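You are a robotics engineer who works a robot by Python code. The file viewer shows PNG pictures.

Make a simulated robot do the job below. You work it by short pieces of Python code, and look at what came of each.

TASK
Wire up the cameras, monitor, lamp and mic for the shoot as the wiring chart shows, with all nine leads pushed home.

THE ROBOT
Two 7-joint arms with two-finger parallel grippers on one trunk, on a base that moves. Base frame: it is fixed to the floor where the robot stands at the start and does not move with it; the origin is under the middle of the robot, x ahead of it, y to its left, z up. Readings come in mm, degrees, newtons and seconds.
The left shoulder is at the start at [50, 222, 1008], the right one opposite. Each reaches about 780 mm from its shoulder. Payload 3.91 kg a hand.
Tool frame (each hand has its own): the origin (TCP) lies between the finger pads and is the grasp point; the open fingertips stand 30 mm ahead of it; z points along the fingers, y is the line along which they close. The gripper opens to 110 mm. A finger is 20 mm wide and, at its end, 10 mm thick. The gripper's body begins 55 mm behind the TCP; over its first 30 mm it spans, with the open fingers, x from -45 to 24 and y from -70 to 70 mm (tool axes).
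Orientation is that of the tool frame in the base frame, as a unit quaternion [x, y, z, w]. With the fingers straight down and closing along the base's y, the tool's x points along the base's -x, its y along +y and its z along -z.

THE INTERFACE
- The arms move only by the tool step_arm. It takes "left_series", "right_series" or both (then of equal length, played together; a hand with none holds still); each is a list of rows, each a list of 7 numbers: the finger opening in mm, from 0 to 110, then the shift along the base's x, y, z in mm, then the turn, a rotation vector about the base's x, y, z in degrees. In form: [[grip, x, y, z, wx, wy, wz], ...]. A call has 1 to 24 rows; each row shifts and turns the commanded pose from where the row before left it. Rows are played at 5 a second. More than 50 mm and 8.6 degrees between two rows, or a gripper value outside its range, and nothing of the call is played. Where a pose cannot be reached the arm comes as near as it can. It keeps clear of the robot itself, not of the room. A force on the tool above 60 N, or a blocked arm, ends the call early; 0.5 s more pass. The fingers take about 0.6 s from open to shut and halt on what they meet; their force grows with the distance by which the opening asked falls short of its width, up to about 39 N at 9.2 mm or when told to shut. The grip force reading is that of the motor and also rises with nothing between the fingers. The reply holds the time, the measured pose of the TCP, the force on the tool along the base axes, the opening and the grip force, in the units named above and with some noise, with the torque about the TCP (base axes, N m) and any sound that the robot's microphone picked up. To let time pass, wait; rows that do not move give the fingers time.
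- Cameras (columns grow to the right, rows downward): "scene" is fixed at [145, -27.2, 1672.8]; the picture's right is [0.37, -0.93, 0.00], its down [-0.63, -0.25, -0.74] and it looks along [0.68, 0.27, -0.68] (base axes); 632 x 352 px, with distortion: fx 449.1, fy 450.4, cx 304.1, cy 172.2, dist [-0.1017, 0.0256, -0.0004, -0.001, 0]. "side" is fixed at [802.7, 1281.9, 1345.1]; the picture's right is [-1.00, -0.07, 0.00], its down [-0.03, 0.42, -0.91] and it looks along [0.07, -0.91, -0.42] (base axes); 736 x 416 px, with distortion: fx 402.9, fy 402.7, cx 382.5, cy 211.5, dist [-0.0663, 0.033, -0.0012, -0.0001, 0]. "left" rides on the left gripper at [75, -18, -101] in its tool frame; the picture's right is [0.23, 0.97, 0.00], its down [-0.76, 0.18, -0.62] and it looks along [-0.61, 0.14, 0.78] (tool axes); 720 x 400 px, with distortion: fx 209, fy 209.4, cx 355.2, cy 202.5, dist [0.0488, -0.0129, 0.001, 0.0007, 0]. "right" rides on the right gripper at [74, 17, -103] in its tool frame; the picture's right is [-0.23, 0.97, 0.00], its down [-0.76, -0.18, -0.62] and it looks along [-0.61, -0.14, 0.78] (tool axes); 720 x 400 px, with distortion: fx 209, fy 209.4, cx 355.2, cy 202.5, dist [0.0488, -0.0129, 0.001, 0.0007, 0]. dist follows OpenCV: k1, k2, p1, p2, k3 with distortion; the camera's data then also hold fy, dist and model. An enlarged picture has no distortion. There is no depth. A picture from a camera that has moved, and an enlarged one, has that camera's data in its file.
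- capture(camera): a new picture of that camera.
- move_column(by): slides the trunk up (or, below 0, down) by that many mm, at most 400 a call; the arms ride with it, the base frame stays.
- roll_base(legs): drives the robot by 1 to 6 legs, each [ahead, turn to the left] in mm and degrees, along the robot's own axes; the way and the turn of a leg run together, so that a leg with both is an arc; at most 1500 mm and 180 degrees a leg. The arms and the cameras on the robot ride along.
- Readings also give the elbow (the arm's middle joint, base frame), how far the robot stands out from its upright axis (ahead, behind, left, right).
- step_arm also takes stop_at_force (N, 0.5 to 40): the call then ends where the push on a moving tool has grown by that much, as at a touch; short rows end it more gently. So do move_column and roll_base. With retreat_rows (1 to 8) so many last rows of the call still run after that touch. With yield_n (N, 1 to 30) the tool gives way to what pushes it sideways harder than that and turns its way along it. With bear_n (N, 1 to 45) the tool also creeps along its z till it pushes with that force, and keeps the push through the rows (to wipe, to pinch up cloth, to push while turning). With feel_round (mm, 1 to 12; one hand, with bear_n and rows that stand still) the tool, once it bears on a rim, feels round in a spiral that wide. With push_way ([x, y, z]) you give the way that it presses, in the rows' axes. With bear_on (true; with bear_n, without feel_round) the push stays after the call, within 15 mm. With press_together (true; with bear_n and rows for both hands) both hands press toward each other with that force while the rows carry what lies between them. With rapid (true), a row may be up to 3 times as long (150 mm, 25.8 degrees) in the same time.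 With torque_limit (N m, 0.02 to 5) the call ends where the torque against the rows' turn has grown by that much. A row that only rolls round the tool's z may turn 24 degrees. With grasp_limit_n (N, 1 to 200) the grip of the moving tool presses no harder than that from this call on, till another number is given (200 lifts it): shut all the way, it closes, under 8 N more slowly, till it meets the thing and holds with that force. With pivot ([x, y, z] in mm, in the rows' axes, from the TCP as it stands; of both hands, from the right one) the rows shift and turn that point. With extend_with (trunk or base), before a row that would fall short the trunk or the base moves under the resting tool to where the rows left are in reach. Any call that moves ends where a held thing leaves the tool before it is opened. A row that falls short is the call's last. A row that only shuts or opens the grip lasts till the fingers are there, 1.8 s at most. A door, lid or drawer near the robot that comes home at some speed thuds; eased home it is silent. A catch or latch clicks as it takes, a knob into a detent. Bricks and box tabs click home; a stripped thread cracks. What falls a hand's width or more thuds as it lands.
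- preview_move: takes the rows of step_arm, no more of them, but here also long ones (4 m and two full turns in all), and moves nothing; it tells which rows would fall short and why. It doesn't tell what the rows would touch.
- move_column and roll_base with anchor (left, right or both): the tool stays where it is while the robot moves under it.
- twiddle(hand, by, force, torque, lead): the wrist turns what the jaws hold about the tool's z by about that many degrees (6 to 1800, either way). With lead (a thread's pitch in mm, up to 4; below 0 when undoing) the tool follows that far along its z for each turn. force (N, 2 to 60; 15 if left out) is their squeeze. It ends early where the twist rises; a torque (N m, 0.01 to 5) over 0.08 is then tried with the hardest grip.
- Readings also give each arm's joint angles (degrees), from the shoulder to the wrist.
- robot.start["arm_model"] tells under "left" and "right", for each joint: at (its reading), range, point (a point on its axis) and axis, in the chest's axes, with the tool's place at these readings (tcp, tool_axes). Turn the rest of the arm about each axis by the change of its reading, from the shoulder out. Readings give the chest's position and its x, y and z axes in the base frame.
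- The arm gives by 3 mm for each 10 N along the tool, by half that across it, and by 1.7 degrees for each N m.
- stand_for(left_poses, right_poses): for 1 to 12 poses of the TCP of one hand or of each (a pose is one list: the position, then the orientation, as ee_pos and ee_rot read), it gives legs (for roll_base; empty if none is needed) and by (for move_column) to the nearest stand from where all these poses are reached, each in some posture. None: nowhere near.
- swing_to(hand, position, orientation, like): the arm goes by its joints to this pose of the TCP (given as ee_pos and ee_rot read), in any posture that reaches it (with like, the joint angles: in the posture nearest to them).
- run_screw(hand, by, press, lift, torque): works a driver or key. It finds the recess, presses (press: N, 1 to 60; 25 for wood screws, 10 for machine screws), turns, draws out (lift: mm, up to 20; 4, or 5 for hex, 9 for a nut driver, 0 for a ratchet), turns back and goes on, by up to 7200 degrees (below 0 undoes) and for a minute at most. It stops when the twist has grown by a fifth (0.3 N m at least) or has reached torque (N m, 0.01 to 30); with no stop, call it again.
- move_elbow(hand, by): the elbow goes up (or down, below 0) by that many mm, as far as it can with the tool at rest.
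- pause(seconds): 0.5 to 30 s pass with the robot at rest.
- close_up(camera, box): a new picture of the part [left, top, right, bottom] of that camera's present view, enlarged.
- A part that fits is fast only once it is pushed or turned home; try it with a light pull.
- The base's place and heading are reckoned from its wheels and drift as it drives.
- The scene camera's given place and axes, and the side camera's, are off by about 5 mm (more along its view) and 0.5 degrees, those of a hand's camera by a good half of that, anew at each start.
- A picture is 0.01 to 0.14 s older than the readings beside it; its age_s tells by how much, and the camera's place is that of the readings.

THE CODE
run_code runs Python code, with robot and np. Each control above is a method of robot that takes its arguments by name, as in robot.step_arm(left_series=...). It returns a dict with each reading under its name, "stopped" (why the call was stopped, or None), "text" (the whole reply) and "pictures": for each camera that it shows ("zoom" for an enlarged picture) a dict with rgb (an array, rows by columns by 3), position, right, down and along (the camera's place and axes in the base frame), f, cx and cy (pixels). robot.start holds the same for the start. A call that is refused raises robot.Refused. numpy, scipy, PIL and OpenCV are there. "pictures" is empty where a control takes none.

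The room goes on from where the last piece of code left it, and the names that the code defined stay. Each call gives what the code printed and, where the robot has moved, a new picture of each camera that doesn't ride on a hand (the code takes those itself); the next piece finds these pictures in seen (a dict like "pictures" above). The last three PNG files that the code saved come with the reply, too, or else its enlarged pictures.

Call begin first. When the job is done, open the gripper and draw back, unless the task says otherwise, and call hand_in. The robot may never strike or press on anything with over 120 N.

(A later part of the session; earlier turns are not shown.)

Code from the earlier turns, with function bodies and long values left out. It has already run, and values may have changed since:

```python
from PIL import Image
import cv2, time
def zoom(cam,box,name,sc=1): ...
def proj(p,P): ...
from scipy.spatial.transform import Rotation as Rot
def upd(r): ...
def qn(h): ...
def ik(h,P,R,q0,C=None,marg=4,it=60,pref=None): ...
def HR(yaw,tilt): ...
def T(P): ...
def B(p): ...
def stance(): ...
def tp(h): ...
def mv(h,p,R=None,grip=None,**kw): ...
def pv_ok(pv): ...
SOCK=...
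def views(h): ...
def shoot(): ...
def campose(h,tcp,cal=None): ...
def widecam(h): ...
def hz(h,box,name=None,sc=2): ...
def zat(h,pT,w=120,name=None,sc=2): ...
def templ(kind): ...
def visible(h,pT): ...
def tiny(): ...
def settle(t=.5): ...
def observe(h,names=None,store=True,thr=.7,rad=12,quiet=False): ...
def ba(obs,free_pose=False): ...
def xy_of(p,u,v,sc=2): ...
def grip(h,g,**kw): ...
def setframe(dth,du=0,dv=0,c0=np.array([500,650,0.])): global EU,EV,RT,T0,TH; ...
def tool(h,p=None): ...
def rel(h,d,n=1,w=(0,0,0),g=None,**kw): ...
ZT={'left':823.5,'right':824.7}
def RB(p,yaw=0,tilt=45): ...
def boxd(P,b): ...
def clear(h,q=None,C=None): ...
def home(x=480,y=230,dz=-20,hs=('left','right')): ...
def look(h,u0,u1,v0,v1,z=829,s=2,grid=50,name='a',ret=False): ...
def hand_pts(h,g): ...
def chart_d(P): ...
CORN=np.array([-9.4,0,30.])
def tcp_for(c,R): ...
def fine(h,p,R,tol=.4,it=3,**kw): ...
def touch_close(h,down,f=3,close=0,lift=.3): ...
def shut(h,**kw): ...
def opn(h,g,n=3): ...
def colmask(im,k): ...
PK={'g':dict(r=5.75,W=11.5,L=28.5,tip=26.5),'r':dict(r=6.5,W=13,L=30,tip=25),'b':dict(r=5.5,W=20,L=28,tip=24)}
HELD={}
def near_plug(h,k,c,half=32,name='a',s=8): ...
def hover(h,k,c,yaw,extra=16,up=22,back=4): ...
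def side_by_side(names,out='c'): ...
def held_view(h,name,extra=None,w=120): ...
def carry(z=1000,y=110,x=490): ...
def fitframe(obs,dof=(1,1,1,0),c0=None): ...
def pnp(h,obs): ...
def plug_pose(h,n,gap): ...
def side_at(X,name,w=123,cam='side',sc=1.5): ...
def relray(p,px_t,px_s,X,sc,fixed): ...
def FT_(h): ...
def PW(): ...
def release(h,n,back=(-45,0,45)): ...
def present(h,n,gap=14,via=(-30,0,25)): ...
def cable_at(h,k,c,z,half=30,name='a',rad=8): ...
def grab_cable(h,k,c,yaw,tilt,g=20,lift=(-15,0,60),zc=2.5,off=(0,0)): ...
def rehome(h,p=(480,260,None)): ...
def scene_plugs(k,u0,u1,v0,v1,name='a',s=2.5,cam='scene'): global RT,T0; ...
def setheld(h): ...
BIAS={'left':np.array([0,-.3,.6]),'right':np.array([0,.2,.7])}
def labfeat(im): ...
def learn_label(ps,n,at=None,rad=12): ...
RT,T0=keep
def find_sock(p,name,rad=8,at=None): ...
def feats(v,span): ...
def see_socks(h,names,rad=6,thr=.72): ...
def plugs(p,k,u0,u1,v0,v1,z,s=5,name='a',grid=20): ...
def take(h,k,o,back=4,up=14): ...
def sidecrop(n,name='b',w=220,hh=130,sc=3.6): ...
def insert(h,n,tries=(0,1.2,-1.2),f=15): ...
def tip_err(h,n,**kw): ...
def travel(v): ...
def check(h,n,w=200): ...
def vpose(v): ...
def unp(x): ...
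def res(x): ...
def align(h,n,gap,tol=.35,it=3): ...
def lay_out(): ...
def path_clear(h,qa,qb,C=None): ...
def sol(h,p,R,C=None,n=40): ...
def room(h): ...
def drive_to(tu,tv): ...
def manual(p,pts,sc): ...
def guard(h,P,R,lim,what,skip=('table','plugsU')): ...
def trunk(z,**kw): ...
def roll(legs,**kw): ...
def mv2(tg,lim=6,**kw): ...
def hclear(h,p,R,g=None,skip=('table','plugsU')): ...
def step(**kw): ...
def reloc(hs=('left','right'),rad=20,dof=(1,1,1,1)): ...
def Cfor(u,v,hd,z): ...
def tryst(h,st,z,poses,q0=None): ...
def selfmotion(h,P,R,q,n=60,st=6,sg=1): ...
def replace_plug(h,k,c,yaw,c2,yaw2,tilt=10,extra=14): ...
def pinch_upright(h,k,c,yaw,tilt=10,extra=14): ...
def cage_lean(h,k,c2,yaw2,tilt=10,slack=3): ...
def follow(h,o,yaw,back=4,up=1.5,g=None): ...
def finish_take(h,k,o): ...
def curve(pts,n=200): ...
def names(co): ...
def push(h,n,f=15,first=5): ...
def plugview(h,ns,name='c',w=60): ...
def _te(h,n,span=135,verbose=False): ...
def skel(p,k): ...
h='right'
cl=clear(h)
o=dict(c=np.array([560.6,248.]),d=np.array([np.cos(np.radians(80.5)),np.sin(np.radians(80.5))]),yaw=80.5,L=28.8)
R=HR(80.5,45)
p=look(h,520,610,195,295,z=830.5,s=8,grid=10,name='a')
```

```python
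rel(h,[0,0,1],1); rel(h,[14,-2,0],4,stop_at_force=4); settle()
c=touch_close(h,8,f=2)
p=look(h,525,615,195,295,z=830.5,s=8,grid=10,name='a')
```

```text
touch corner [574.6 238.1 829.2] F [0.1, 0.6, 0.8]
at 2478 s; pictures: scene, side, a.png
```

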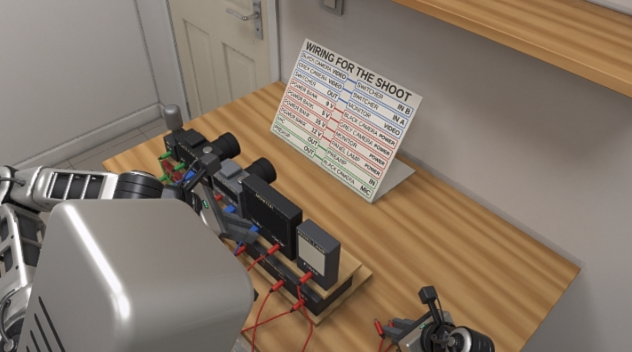

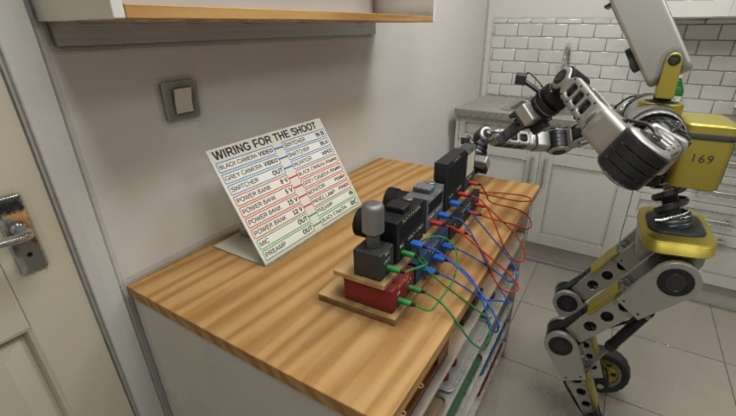

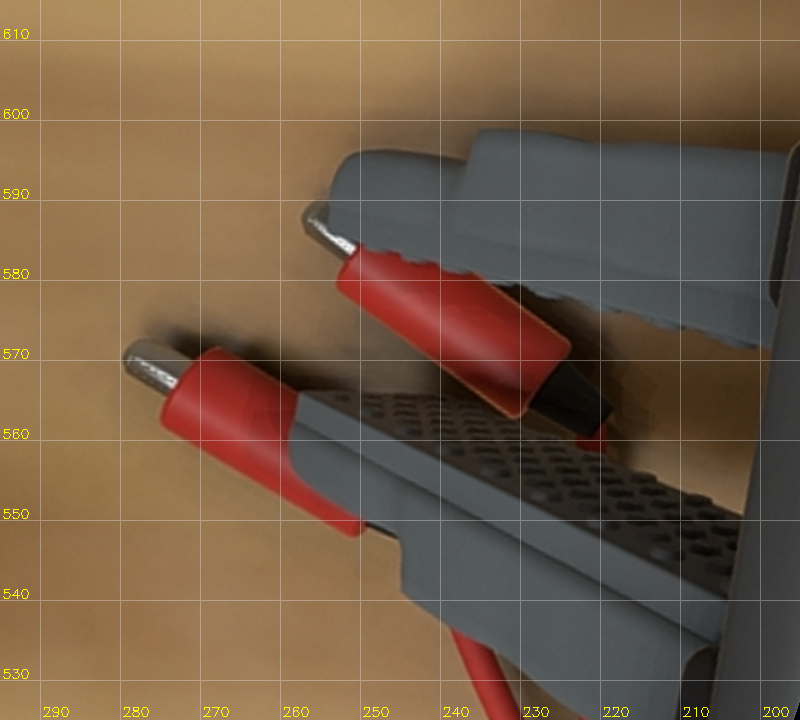

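```python
rel(h,[0,0,25],3); R=HR(55,45); mv(h,tcp_for([571,233,824+26],R),R,sp=10); settle(1)
p=look(h,525,615,195,295,z=830.5,s=8,grid=10,name=None); pl=plugs(p,'r',525,615,195,295,830.5,s=8,name='a',grid=10)
```

```text
plug [574.9 241.4] yaw 52.1 L 29.0 W 9.7
at 2481 s; pictures: scene, side, a.png
```

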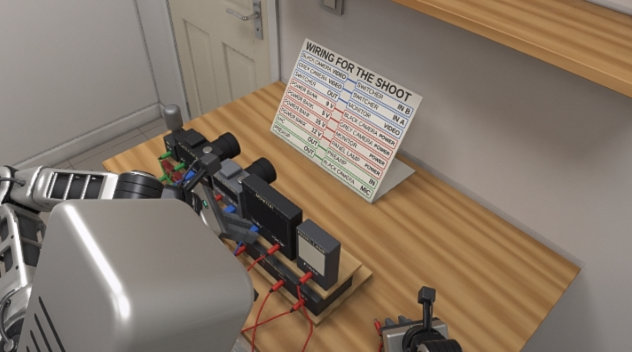

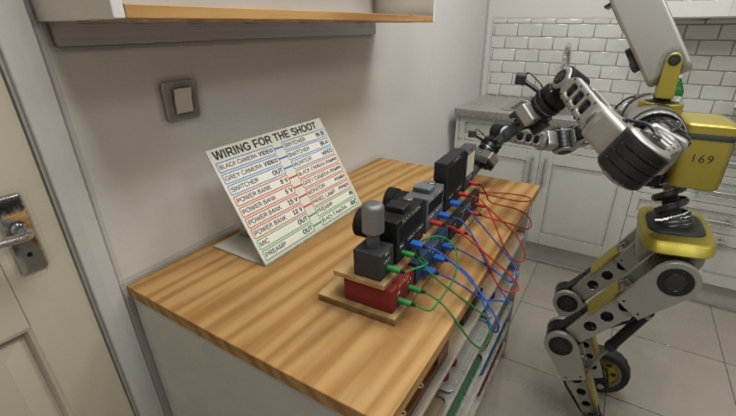

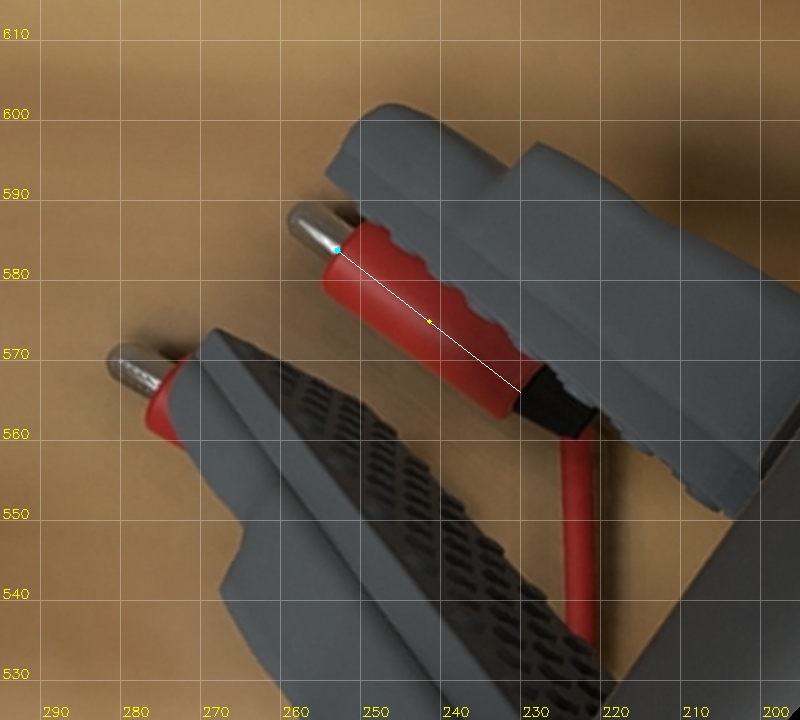

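```python
yw=53; dd=np.array([np.cos(np.radians(yw)),np.sin(np.radians(yw))]); nn=np.array([dd[1],-dd[0]])
o=dict(c=np.array([575.8,240.7]),d=dd,yaw=yw,L=28.8)
R=HR(yw,45); fine(h,tcp_for([*(o['c']-6*dd+nn*1),ZT[h]+15],R),R,tol=.5,it=2)
c=touch_close(h,21,f=2)
if c[2]<826.3:
    rel(h,[0,0,1.5],1); finish_take(h,'r',o); rel(h,[-3,-6,25],3); held_view(h,'a')
else: look(h,525,615,195,295,z=830.5,s=8,grid=10,name='a')
```

```text
touch corner [572.8 235.3 832.7] F [0.5, -1.3, -0.2]
at 2486 s; pictures: scene, side, a.png
```

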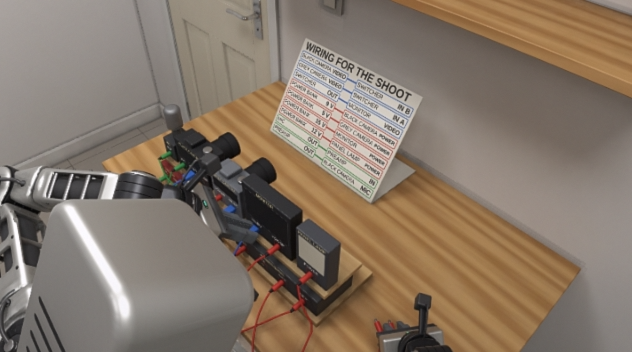

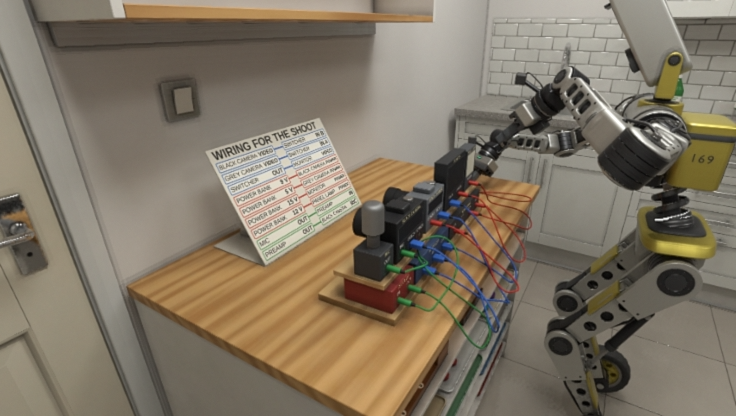

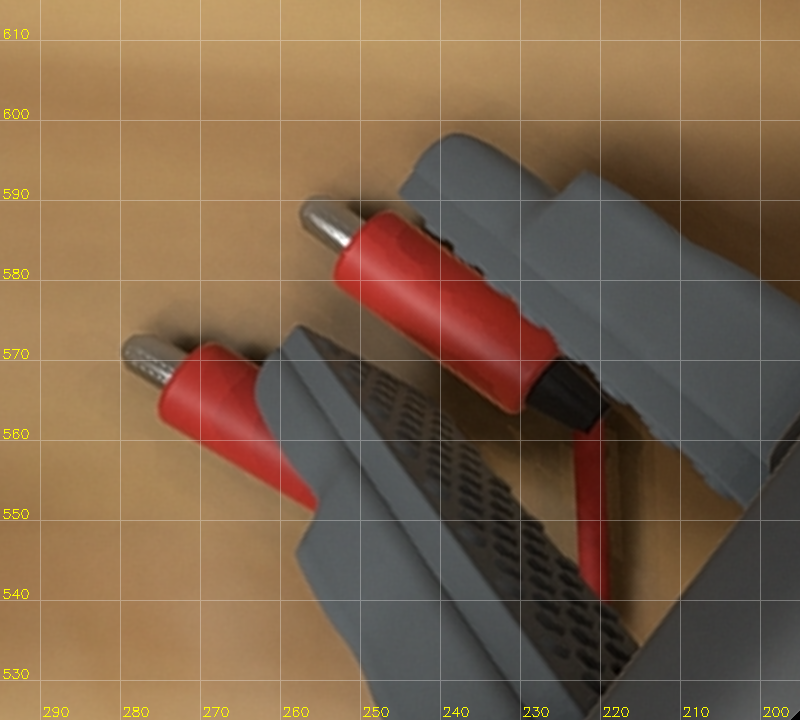

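```python
rel(h,[*(nn*1.2),0],1); settle()
c=touch_close(h,13,f=3.5)
if c[2]<826.3:
    rel(h,[0,0,1.5],1); finish_take(h,'r',o); rel(h,[-3,-6,25],3); held_view(h,'a')
else: look(h,525,615,195,295,z=830.5,s=8,grid=10,name='a')
```

```text
touch corner [572.3 234.9 824.3] F [0.1, -0.5, -0.5]
touch corner [572.3 234.8 824.3] F [0.9, -0.7, 0.4]
gap 10.5 gripF 38.8 F [-0.6, 0.3, 2.8]
plug [574.6 241.1] yaw 49.3 L 29.3 W 9.7
plug [560.1 263. ] yaw 53.9 L 28.0 W 12.2
in hand: centre [-0.9 -1.  30. ] corner z 826.3
in-hand height fix 0.0
at 2495 s; pictures: scene, side, b.png, a.png
```

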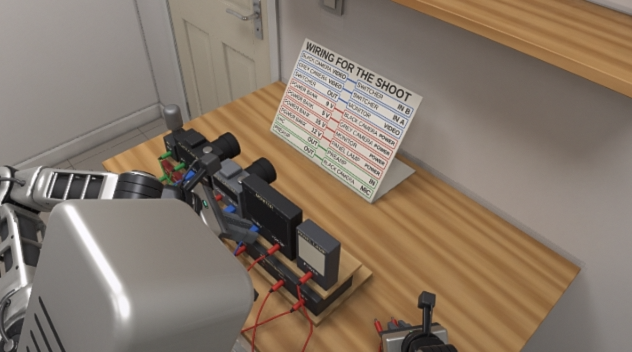

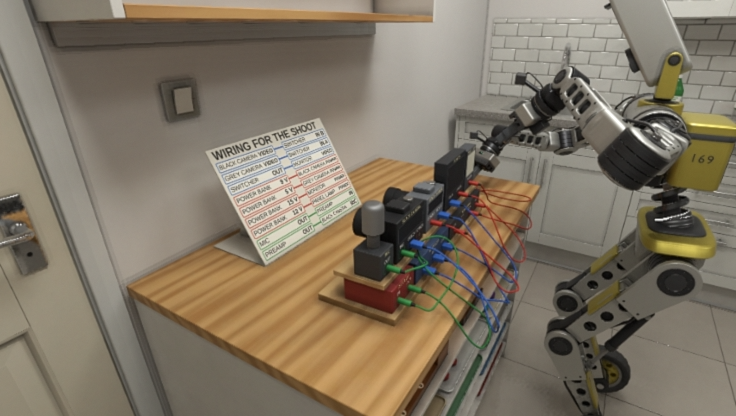

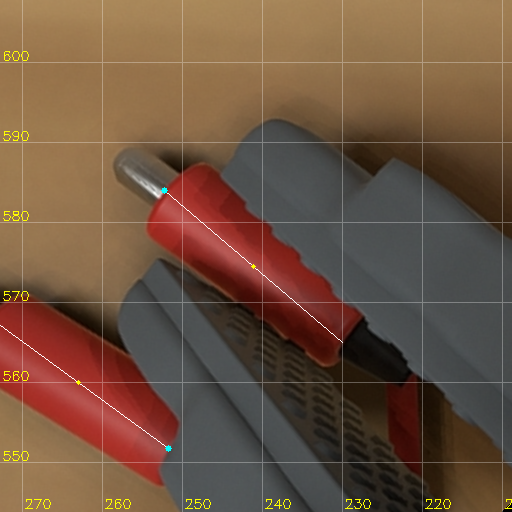

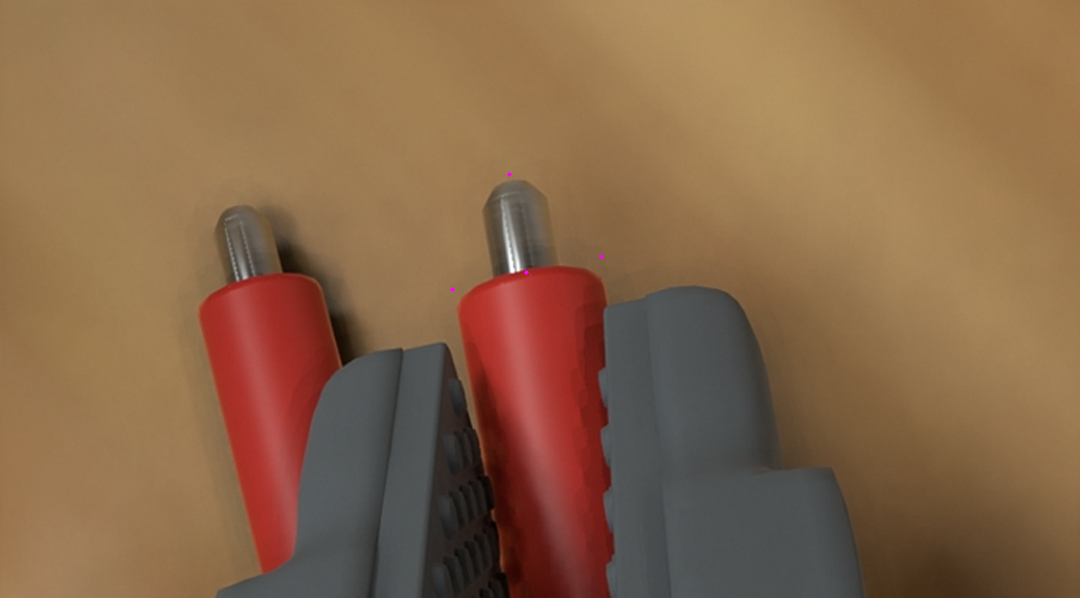

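```python
mv(h,[560,160,930],HR(35,45),sp=10); mv(h,[545,40,930],HR(5,45),sp=10); settle(1)
mv('left',[440,370,1090],HR(-35,45),grip=40,sp=20); settle()
p=look('left',300,720,0,380,s=2,grid=50,name='a'); pl=plugs(p,'r',480,720,100,340,829,s=4,name=None)
zoom('side',[420,110,580,230],'b',1)
```

```text
plug [621.8 219.8] yaw 60.6 L 30.2 W 14.1
at 2504 s; pictures: scene, side, a.png, b.png
```

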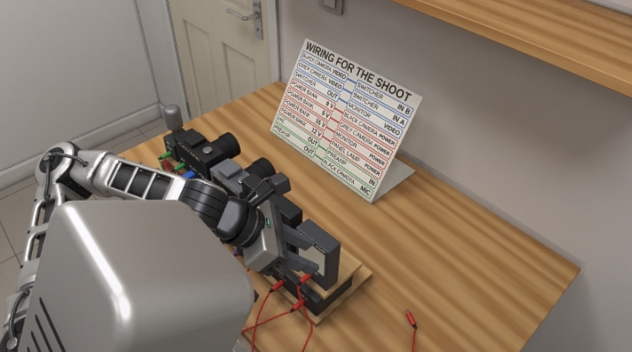

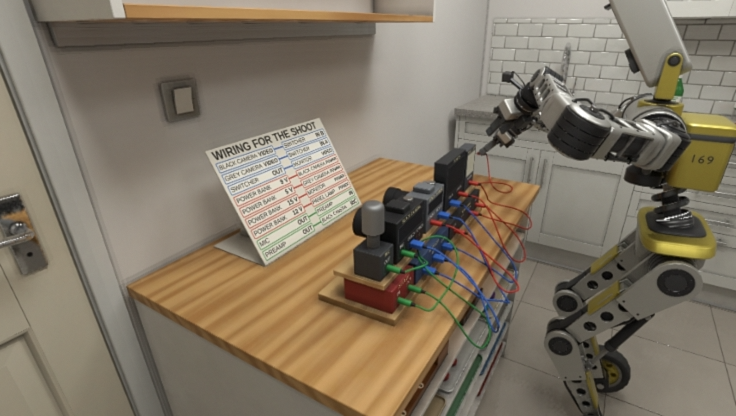

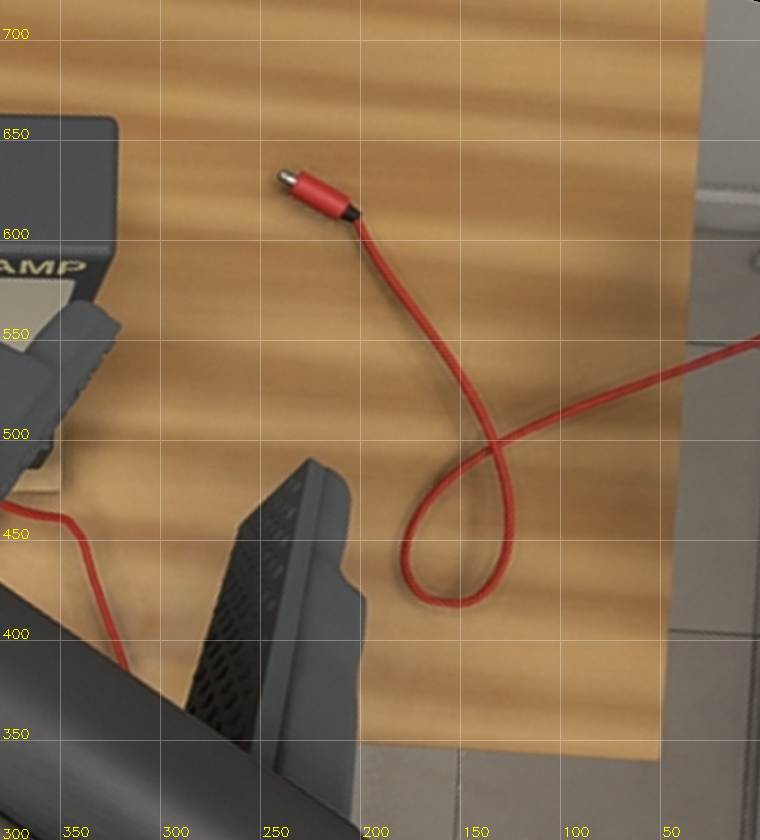

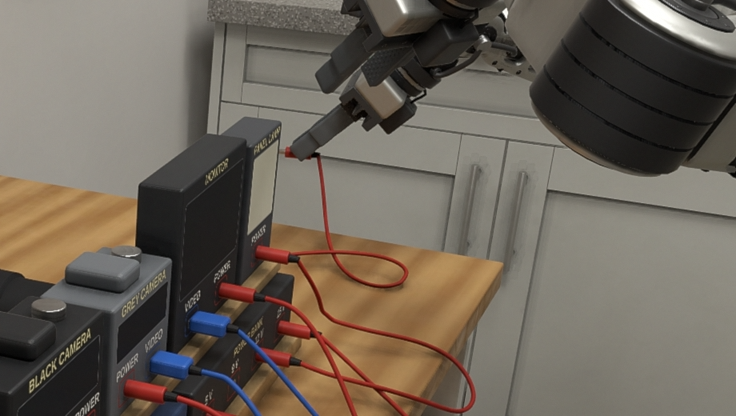

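```python
mv(h,[545,35,930],HR(30,45),sp=10)
trunk(1165,anchor='both'); roll([[0,-12]],anchor='both'); print(stance())
hh='left'
mv(hh,[500,260,1070],HR(5,30),grip=26,sp=15); print(clear(hh))
mv(hh,[590,200,990],HR(40,20),sp=15); print(clear(hh),qn(hh)); settle()
p=look(hh,540,720,120,300,s=3,grid=20,name='b'); pl=plugs(p,'r',560,720,120,300,829,s=4,name=None)
o=pl[0]; R=HR(o['yaw']-6,22); pt=tcp_for([*(o['c']-8*o['d']),824],R)
q1,e,er,pts=ik(hh,B(pt),RT@R,qn(hh)); print(q1.round(),e,clear(hh,q1),hclear(hh,pt,R),T(pts[5]))
```

```text
(np.float64(21.0), np.float64(255.5), np.float64(-12.3))
{'upper': ('mon', 145), 'fore': ('mon', 155)}
{'upper': ('mon', 96), 'fore': ('mon', 85)} [  92.1    6.9  -93.1   61.8 -105.8   94.4  106.6]
plug [638.6 215. ] yaw 59.6 L 29.1 W 12.1
[  77.  -11.  -98.   19. -111.   80.  101.] 0.006577935241883332 {'upper': ('mon', 86), 'fore': ('mon', 62)} ('board', 105) [ 590.8  148.7 1031.5]
at 2515 s; pictures: scene, side, b.png
```

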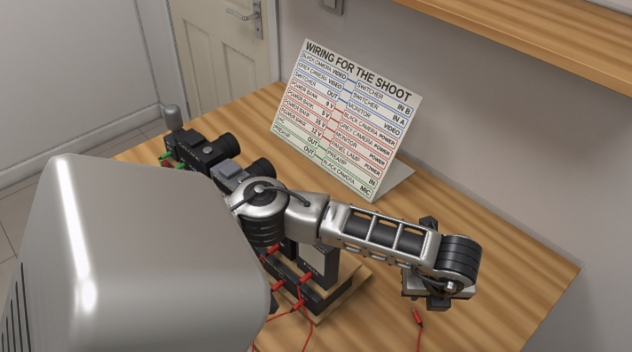

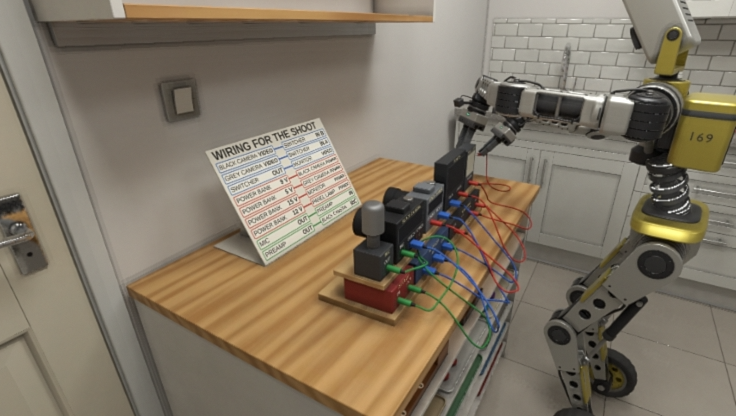

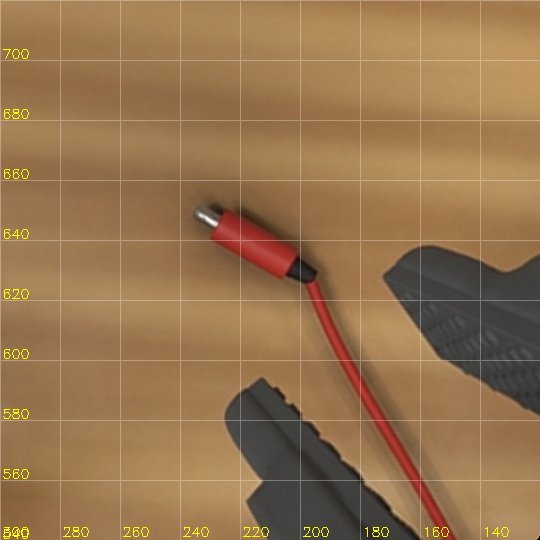

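```python
roll([[0,-8]],anchor='both'); settle()
k='r'; yaw=54; tilt=22
p=look(hh,540,720,120,300,s=3,grid=20,name=None); pl=plugs(p,'r',560,720,120,300,829,s=4,name=None); c=pl[0]['c']
R=HR(yaw,tilt); d=np.array([np.cos(np.radians(yaw)),np.sin(np.radians(yaw))])
pt=tcp_for([*(c-8*d),ZT[hh]+25],R)
mv(hh,pt+[0,0,45],R,sp=12,stop_at_force=8); cl=clear(hh); print(cl,qn(hh)); assert min(a[1] for a in cl.values())>45
mv(hh,pt,R,sp=12,stop_at_force=8); settle(); cl=clear(hh); print(cl,qn(hh))
o,_=near_plug(hh,k,c)
if min(a[1] for a in cl.values())>28:
    fine(hh,tcp_for([*(o['c']-8*d),ZT[hh]+14],R),R,tol=.8,it=2)
    touch_close(hh,20); print(clear(hh)); rel(hh,[0,0,.6],1); shut(hh); rel(hh,[0,0,15],2)
    held=zat(hh,tp(hh)[0]-[0,0,25],w=160,name='b',sc=1)
```

```text
plug [638.8 214.6] yaw 59.7 L 29.1 W 12.0
{'upper': ('mon', 55), 'fore': ('mon', 40)} [  85.8   12.5  -95.9   53.1 -109.2   91.5  115.5]
Traceback (most recent call last):
  File "code254", line 6, in <module>
    mv(hh,pt+[0,0,45],R,sp=12,stop_at_force=8); cl=clear(hh); print(cl,qn(hh)); assert min(a[1] for a in cl.values())>45
                                                                                       ^^^^^^^^^^^^^^^^^^^^^^^^^^^^^^^^^
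AssertionError
at 2521 s; pictures: scene, side, 3571_zoom.png
```

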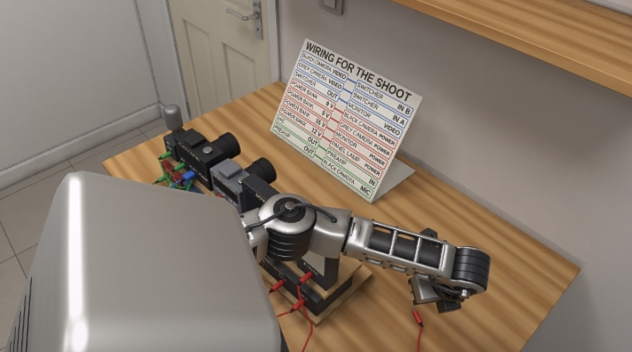

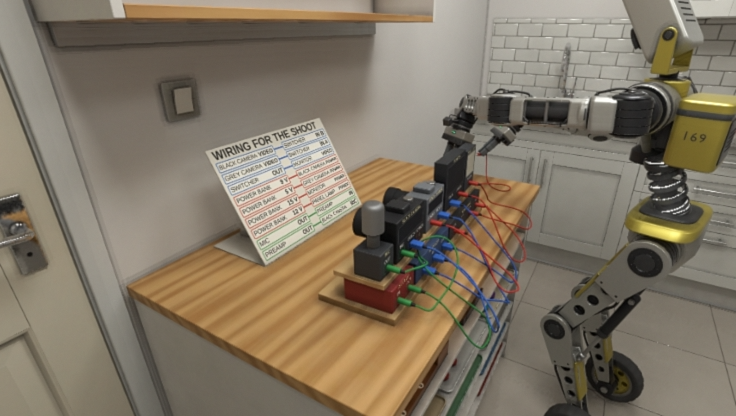

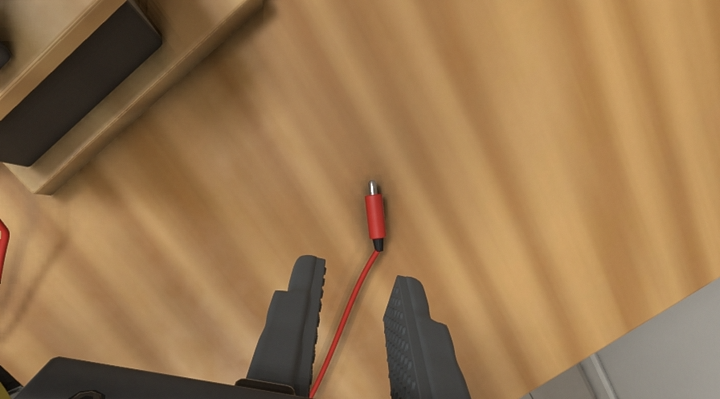

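```python
r=upd(robot.move_elbow(hand='left',by=70)); print(r['stopped'],clear(hh),qn(hh))
mv(hh,pt,R,sp=12,stop_at_force=8); settle(); cl=clear(hh); print(cl,qn(hh))
o,_=near_plug(hh,k,c)
if min(a[1] for a in cl.values())>32:
    fine(hh,tcp_for([*(o['c']-8*d),ZT[hh]+14],R),R,tol=.8,it=2)
    touch_close(hh,20); print(clear(hh)); rel(hh,[0,0,.6],1); shut(hh); rel(hh,[0,0,15],2)
    held=zat(hh,tp(hh)[0]-[0,0,25],w=160,name='b',sc=1)
```

```text
None {'upper': ('mon', 119), 'fore': ('mon', 93)} [ 100.7    5.4 -132.8   52.7  -75.    74.3  116.1]
{'upper': ('mon', 85), 'fore': ('mon', 62)} [  93.3    5.6 -128.4   49.2  -82.    73.5  117.6]
plug [635.7 217.8] yaw 59.0 L 28.4 W 9.3
touch corner [630.6 209.6 820.3] F [-0.3, -0.2, 0.9]
{'upper': ('mon', 66), 'fore': ('mon', 42)}
gap 10.8 gripF 38.7 F [0.3, 0.4, -0.7]
at 2533 s; pictures: scene, side, a.png, b.png
```

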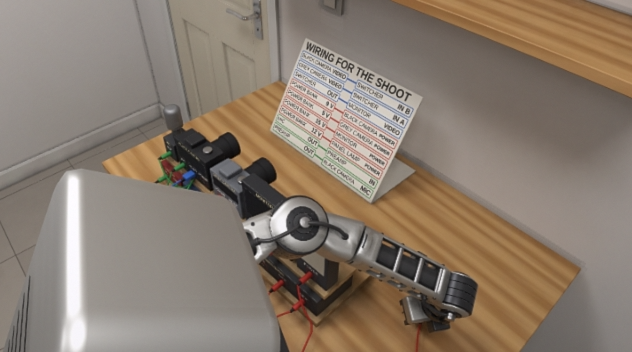

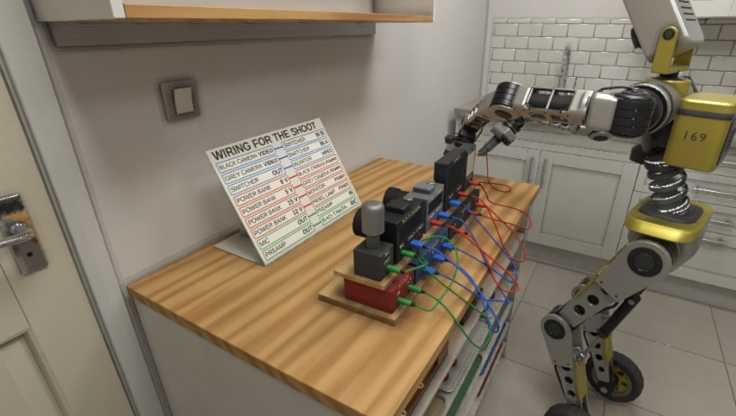

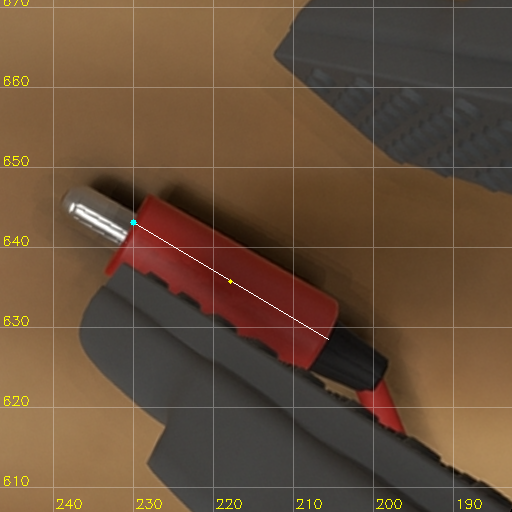

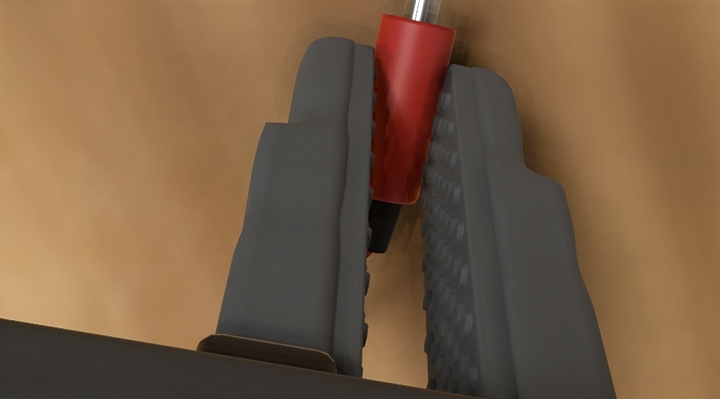

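```python
def cage_lean2(h,k,c2,yaw2,tilt,slack=6):
    z0=tp(h)[0][2]; R2_=HR(yaw2,tilt); d2=np.array([np.cos(np.radians(yaw2)),np.sin(np.radians(yaw2))]); p2=tcp_for([*(np.array(c2)-9*d2),0],R2_); p2[2]=z0
    mv(h,p2,R2_,sp=10,ang=5,stop_at_force=8); cl=clear(h); print(cl)
    if min(a[1] for a in cl.values())<45: upd(robot.move_elbow(hand=h,by=50)); print(clear(h))
    c=touch_close(h,20); rel(h,[0,0,.8],1); opn(h,PK[k]['W']+slack); settle()
    P,R=tp(h); cc=P+R@CORN; cc[2]+=1.2
    for t in np.linspace(tilt,45,4)[1:]:
        Rt=HR(yaw2,t); mv(h,tcp_for(cc+np.r_[d2,0]*4*(t-tilt)/(45-tilt),Rt),Rt,ang=4); cl=clear(h); print(cl); assert min(a[1] for a in cl.values())>18
    settle(); o,_=near_plug(h,k,np.array(c2,float),name='b'); P,R=tool(h); print('corner',(P+R@CORN).round(1)); return o
o=cage_lean2('left','r',[628,200],15,22)
```

```text
{'upper': ('mon', 85), 'fore': ('mon', 36)}
{'upper': ('mon', 131), 'fore': ('mon', 69)}
touch corner [624.8 196.1 821.7] F [-0.2, -0.4, 0.5]
{'upper': ('mon', 96), 'fore': ('mon', 47)}
{'upper': ('mon', 91), 'fore': ('mon', 46)}
{'upper': ('mon', 79), 'fore': ('mon', 45)}
plug [633. 198.] yaw 22.3 L 29.4 W 12.0
corner [627.  196.2 825.8]
at 2545 s; pictures: scene, side, b.png
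```

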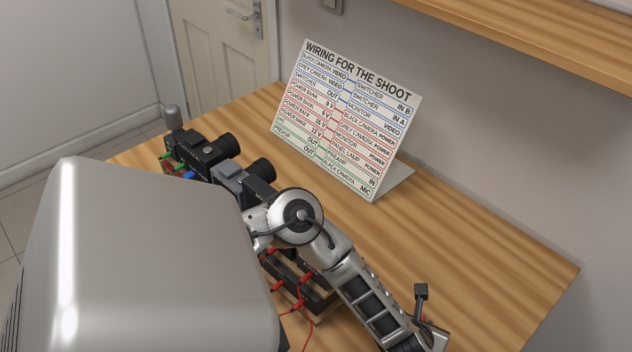

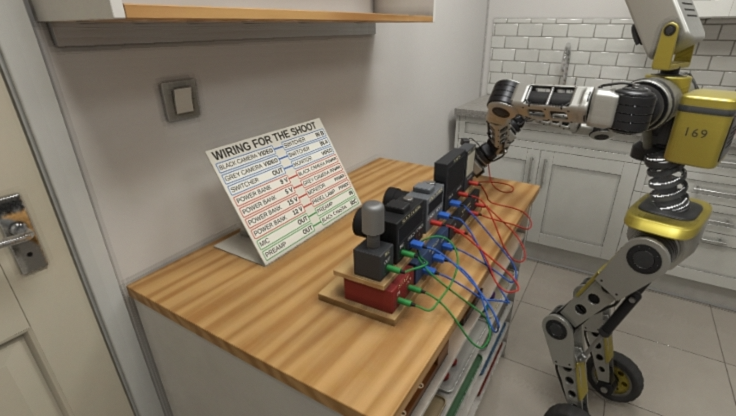

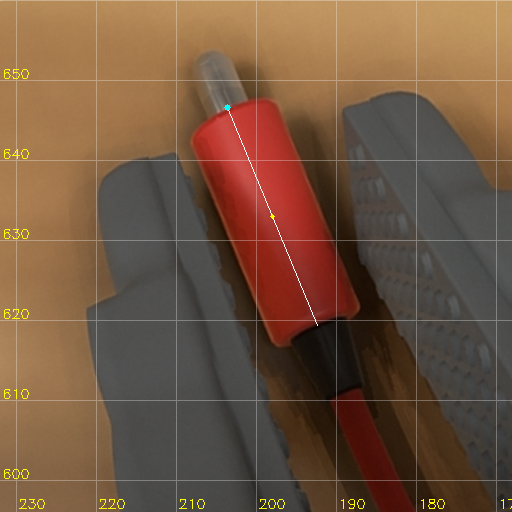

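```python
rel('left',[1.5,.6,0],1); o['L']=28.9
finish_take('left','r',o); rel('left',[-10,0,30],3); held_view('left','a'); print(clear('left'))
```

```text
touch corner [627.3 198.4 823.6] F [1.0, 0.1, 0.9]
gap 10.6 gripF 39.3 F [-0.8, 0.5, 3.7]
plug [634.8 198.7] yaw 18.4 L 29.6 W 10.1
in hand: centre [-0.4  0.9 30.4] corner z 822.5
in-hand height fix -0.0
{'upper': ('mon', 81), 'fore': ('mon', 46)}
at 2551 s; pictures: scene, side, b.png, a.png
```

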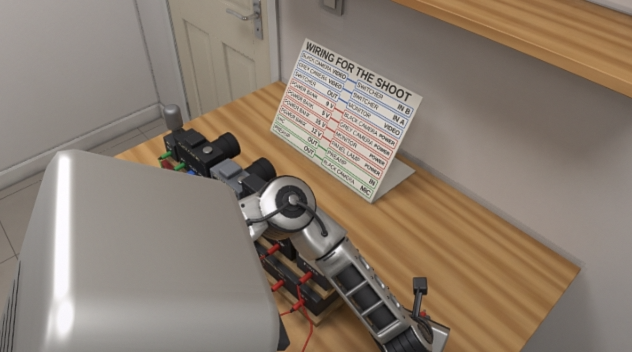

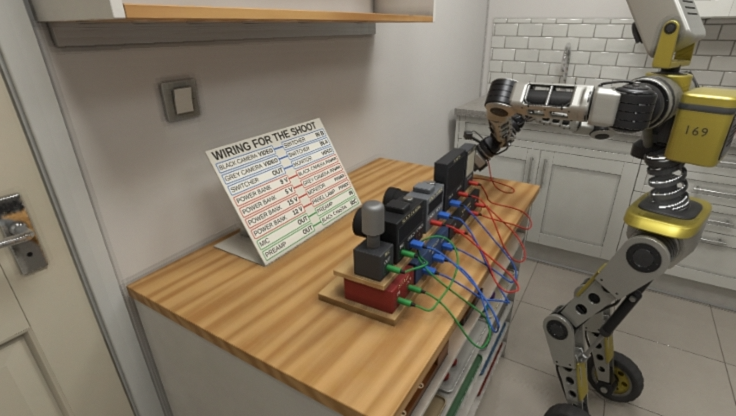

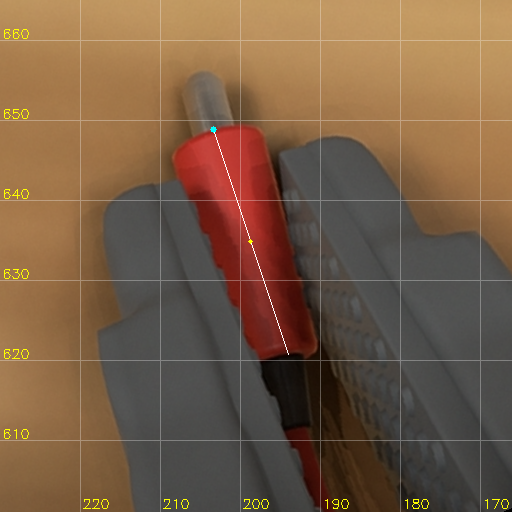

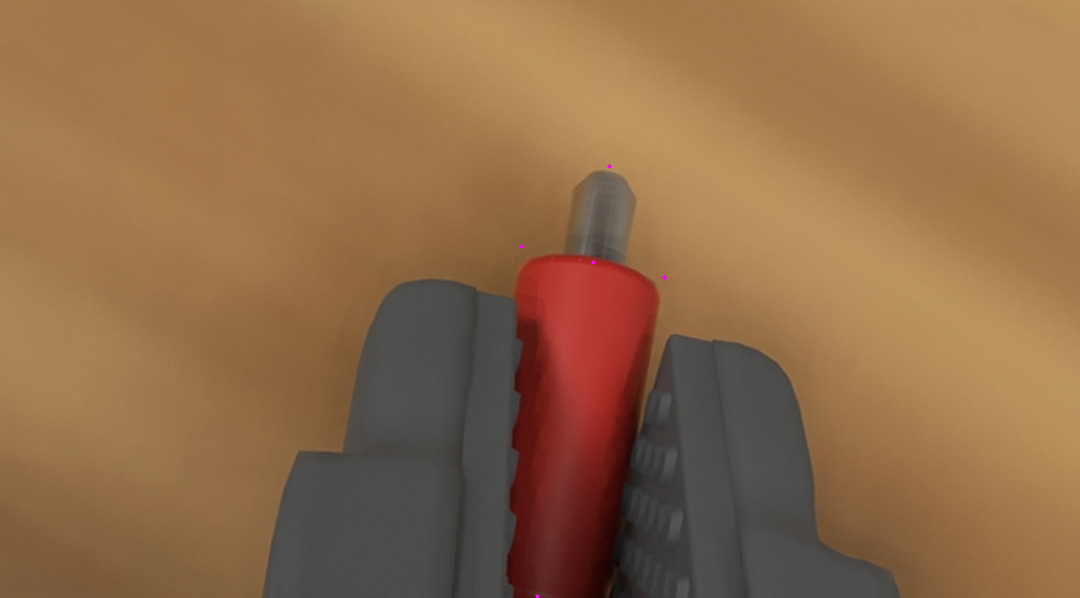

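```python
mv2({'left':([585,215,1000],HR(5,45)),'right':([540,25,1000],HR(20,45))},sp=12); print(clear('left'))
mv2({'left':([490,265,1085],HR(-15,45)),'right':([500,45,1085],HR(10,45))},sp=12); print(clear('left'),qn('left'))
roll([[0,-stance()[2]]],anchor='both'); print(stance(),qn('left'),qn('right'))
trunk(1085,anchor='both')
try: travel(645)
except RuntimeError as ex: print(ex)
print(stance(),tp('left')[0],tp('right')[0])
pr=hz('right',[150,0,570,233],'a',2)
im=np.array(Image.open('a.png'))
for n in ['bc_pow','gc_pow','5V','9V']:
    q=proj(pr,B(np.array(SOCK[n][:3])))*2; cv2.circle(im,(int(q[0]),int(q[1])),4,(255,0,255),-1); cv2.putText(im,n,(int(q[0])+5,int(q[1])),0,.6,(255,255,0),1)
Image.fromarray(im).save('a.png'); zoom('side',[400,160,560,320],'b',1)
```

```text
{'upper': ('mon', 157), 'fore': ('mon', 106)}
{'upper': ('mon', 213), 'fore': ('mon', 180)} [ 126.4   47.2 -118.1  134.6 -119.5   74.1   97.3]
(np.float64(21.3), np.float64(256.6), np.float64(-0.1)) [ 119.6   22.2 -110.7  116.6 -117.    63.2   90.3] [  55.2   51.   -37.7  126.  -129.5   90.7   43.7]
stance [-111.6  649.5   -1.1]
reloc [-2.15 -1.18  1.14  1.41] n 15 good 15
(np.float64(-110.2), np.float64(625.4), np.float64(1.0))
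(np.float64(-110.2), np.float64(625.4), np.float64(1.0)) [377.86092912 741.71935081 976.6       ] [382.88397448 524.5795594  976.5       ]
at 2580 s; pictures: scene, side, a.png, b.png
```

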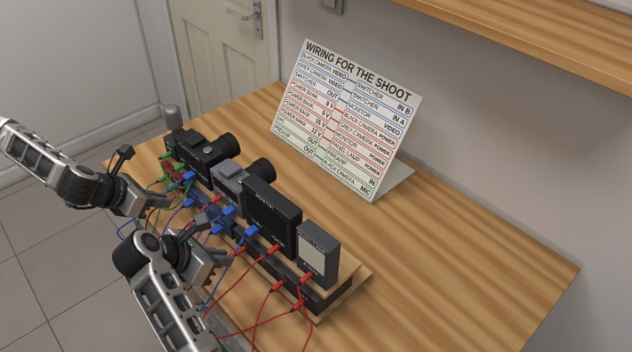

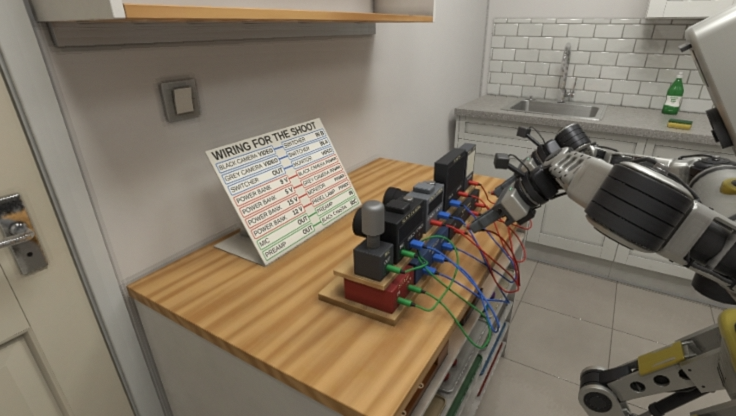

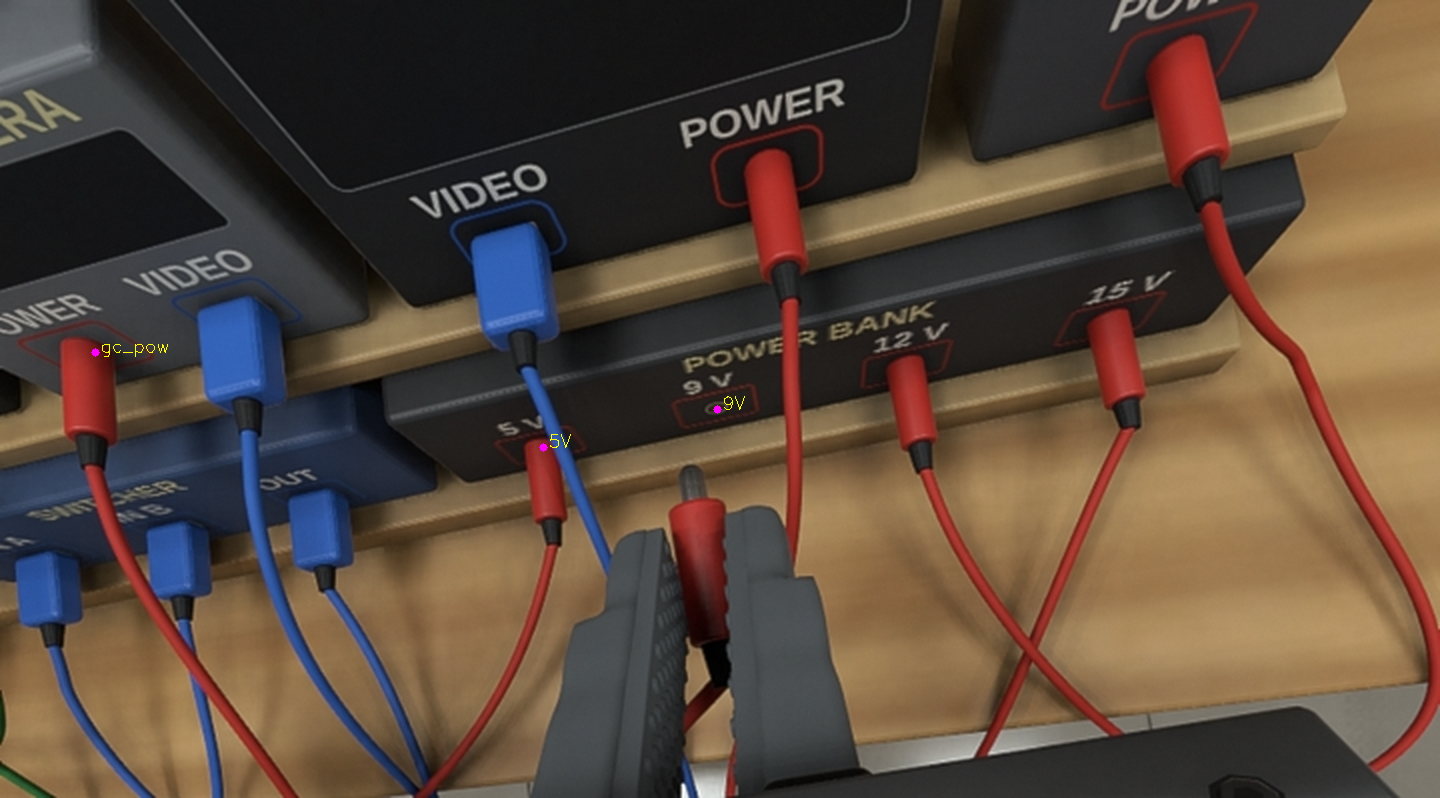

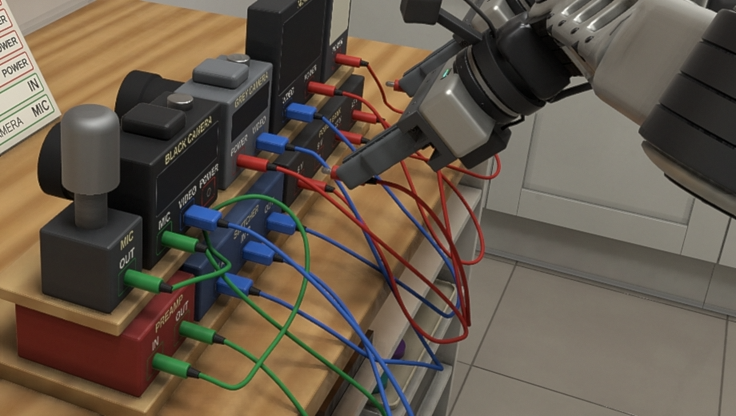

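```python
mv('left',[370,750,995],HR(0,45),sp=10)
BIAS['right']=np.array([0,0.5,1.0])
p,R=plug_pose('right','9V',22); p=p+[0,9,0]
mv('right',p+[-8,0,95],R,sp=12); mv('right',p,R,sp=10,stop_at_force=4); settle()
e,P,Rm=tip_err('right','9V'); w=Rot.from_matrix(R@Rm.T).as_rotvec(degrees=True)
d=-e-[12,0,0]; d=d-np.cross(np.radians(w),Rm@HELD['right']['tip']); rel('right',d,5,w,stop_at_force=4); settle()
print(align('right','9V',3,tol=.5,it=2)); check('right','9V')
```

```text
tip-socket [-21.28   9.4    4.39] ypr [ 0.  -0.2 -0.2] corr [-0.7 -0.5  0.6] res 0.29 sdz 0.28 n 6 
tip-socket [-11.69  -0.95   0.5 ] ypr [ 0.1 -0.  -0.1] corr [-0.8 -0.7  0.7] res 0.37 sdz 0.3 n 5 
tip-socket [-3.49  0.24  0.27] ypr [0.2 0.  0. ] corr [-0.9  1.   0.7] res 0.28 sdz 0.46 n 4 
[-3.49262467  0.24131771  0.27324487]
at 2591 s; pictures: scene, side, c.png
```

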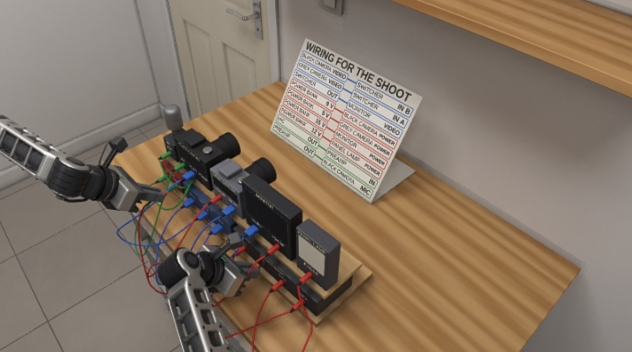

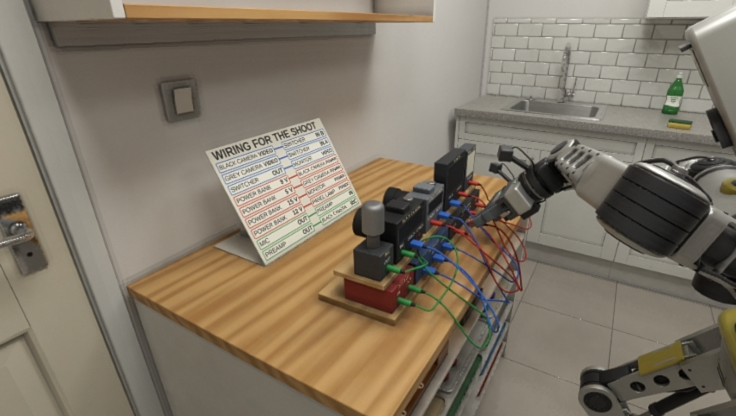

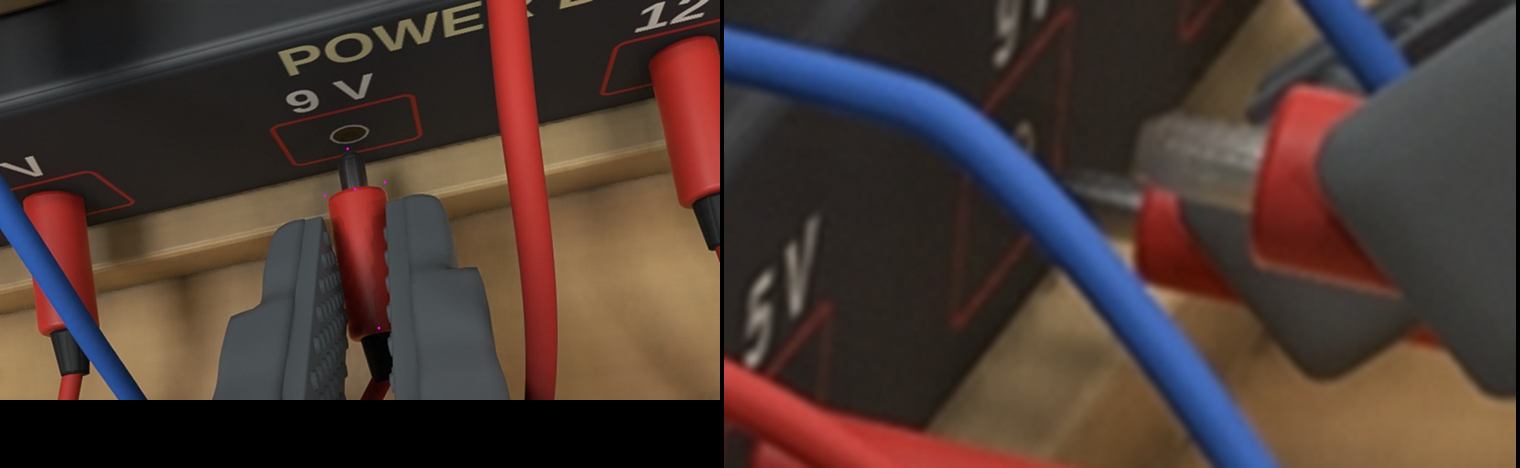

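```python
BIAS['right'][2]=1.8
ok=insert('right','9V'); check('right','9V')
```

```text
tip-socket [-3.47  0.13 -0.68] ypr [ 0.1 -0.  -0. ] corr [-0.9  1.   0.6] res 0.28 sdz 0.45 n 4 
tip-socket [-2.81 -0.68 -0.51] ypr [0.2 0.  0.1] corr [-1.  -0.5  0.2] res 0.35 sdz 0.45 n 4 
tip-socket [-2.83  0.81  0.68] ypr [ 0.2 -0.   0. ] corr [-1.3 -0.6  0.5] res 0.24 sdz 0.44 n 4 
tip-socket [-2.73 -0.78 -0.51] ypr [ 0.1 -0.1 -0. ] corr [-0.8 -0.6  1.2] res 0.29 sdz 0.44 n 4 
tip-socket [ 3.16 -0.43 -0.15] ypr [0.3 0.1 0. ] corr [-0.9 -0.4  0.8] res 0.26 sdz 0.44 n 4 
F [-0.1  0.1 -1.9]
  > heard: snap
tip-socket [ 9.47 -0.64 -0.88] ypr [ 0.2 -0.7 -0.2] corr [-0.4 -0.6  0.2] res 0.49 sdz 0.2 n 4 
F [-15.9  -1.3   0.4]
RESULT 9V snap dz 0
at 2601 s; pictures: scene, side, c.png
```

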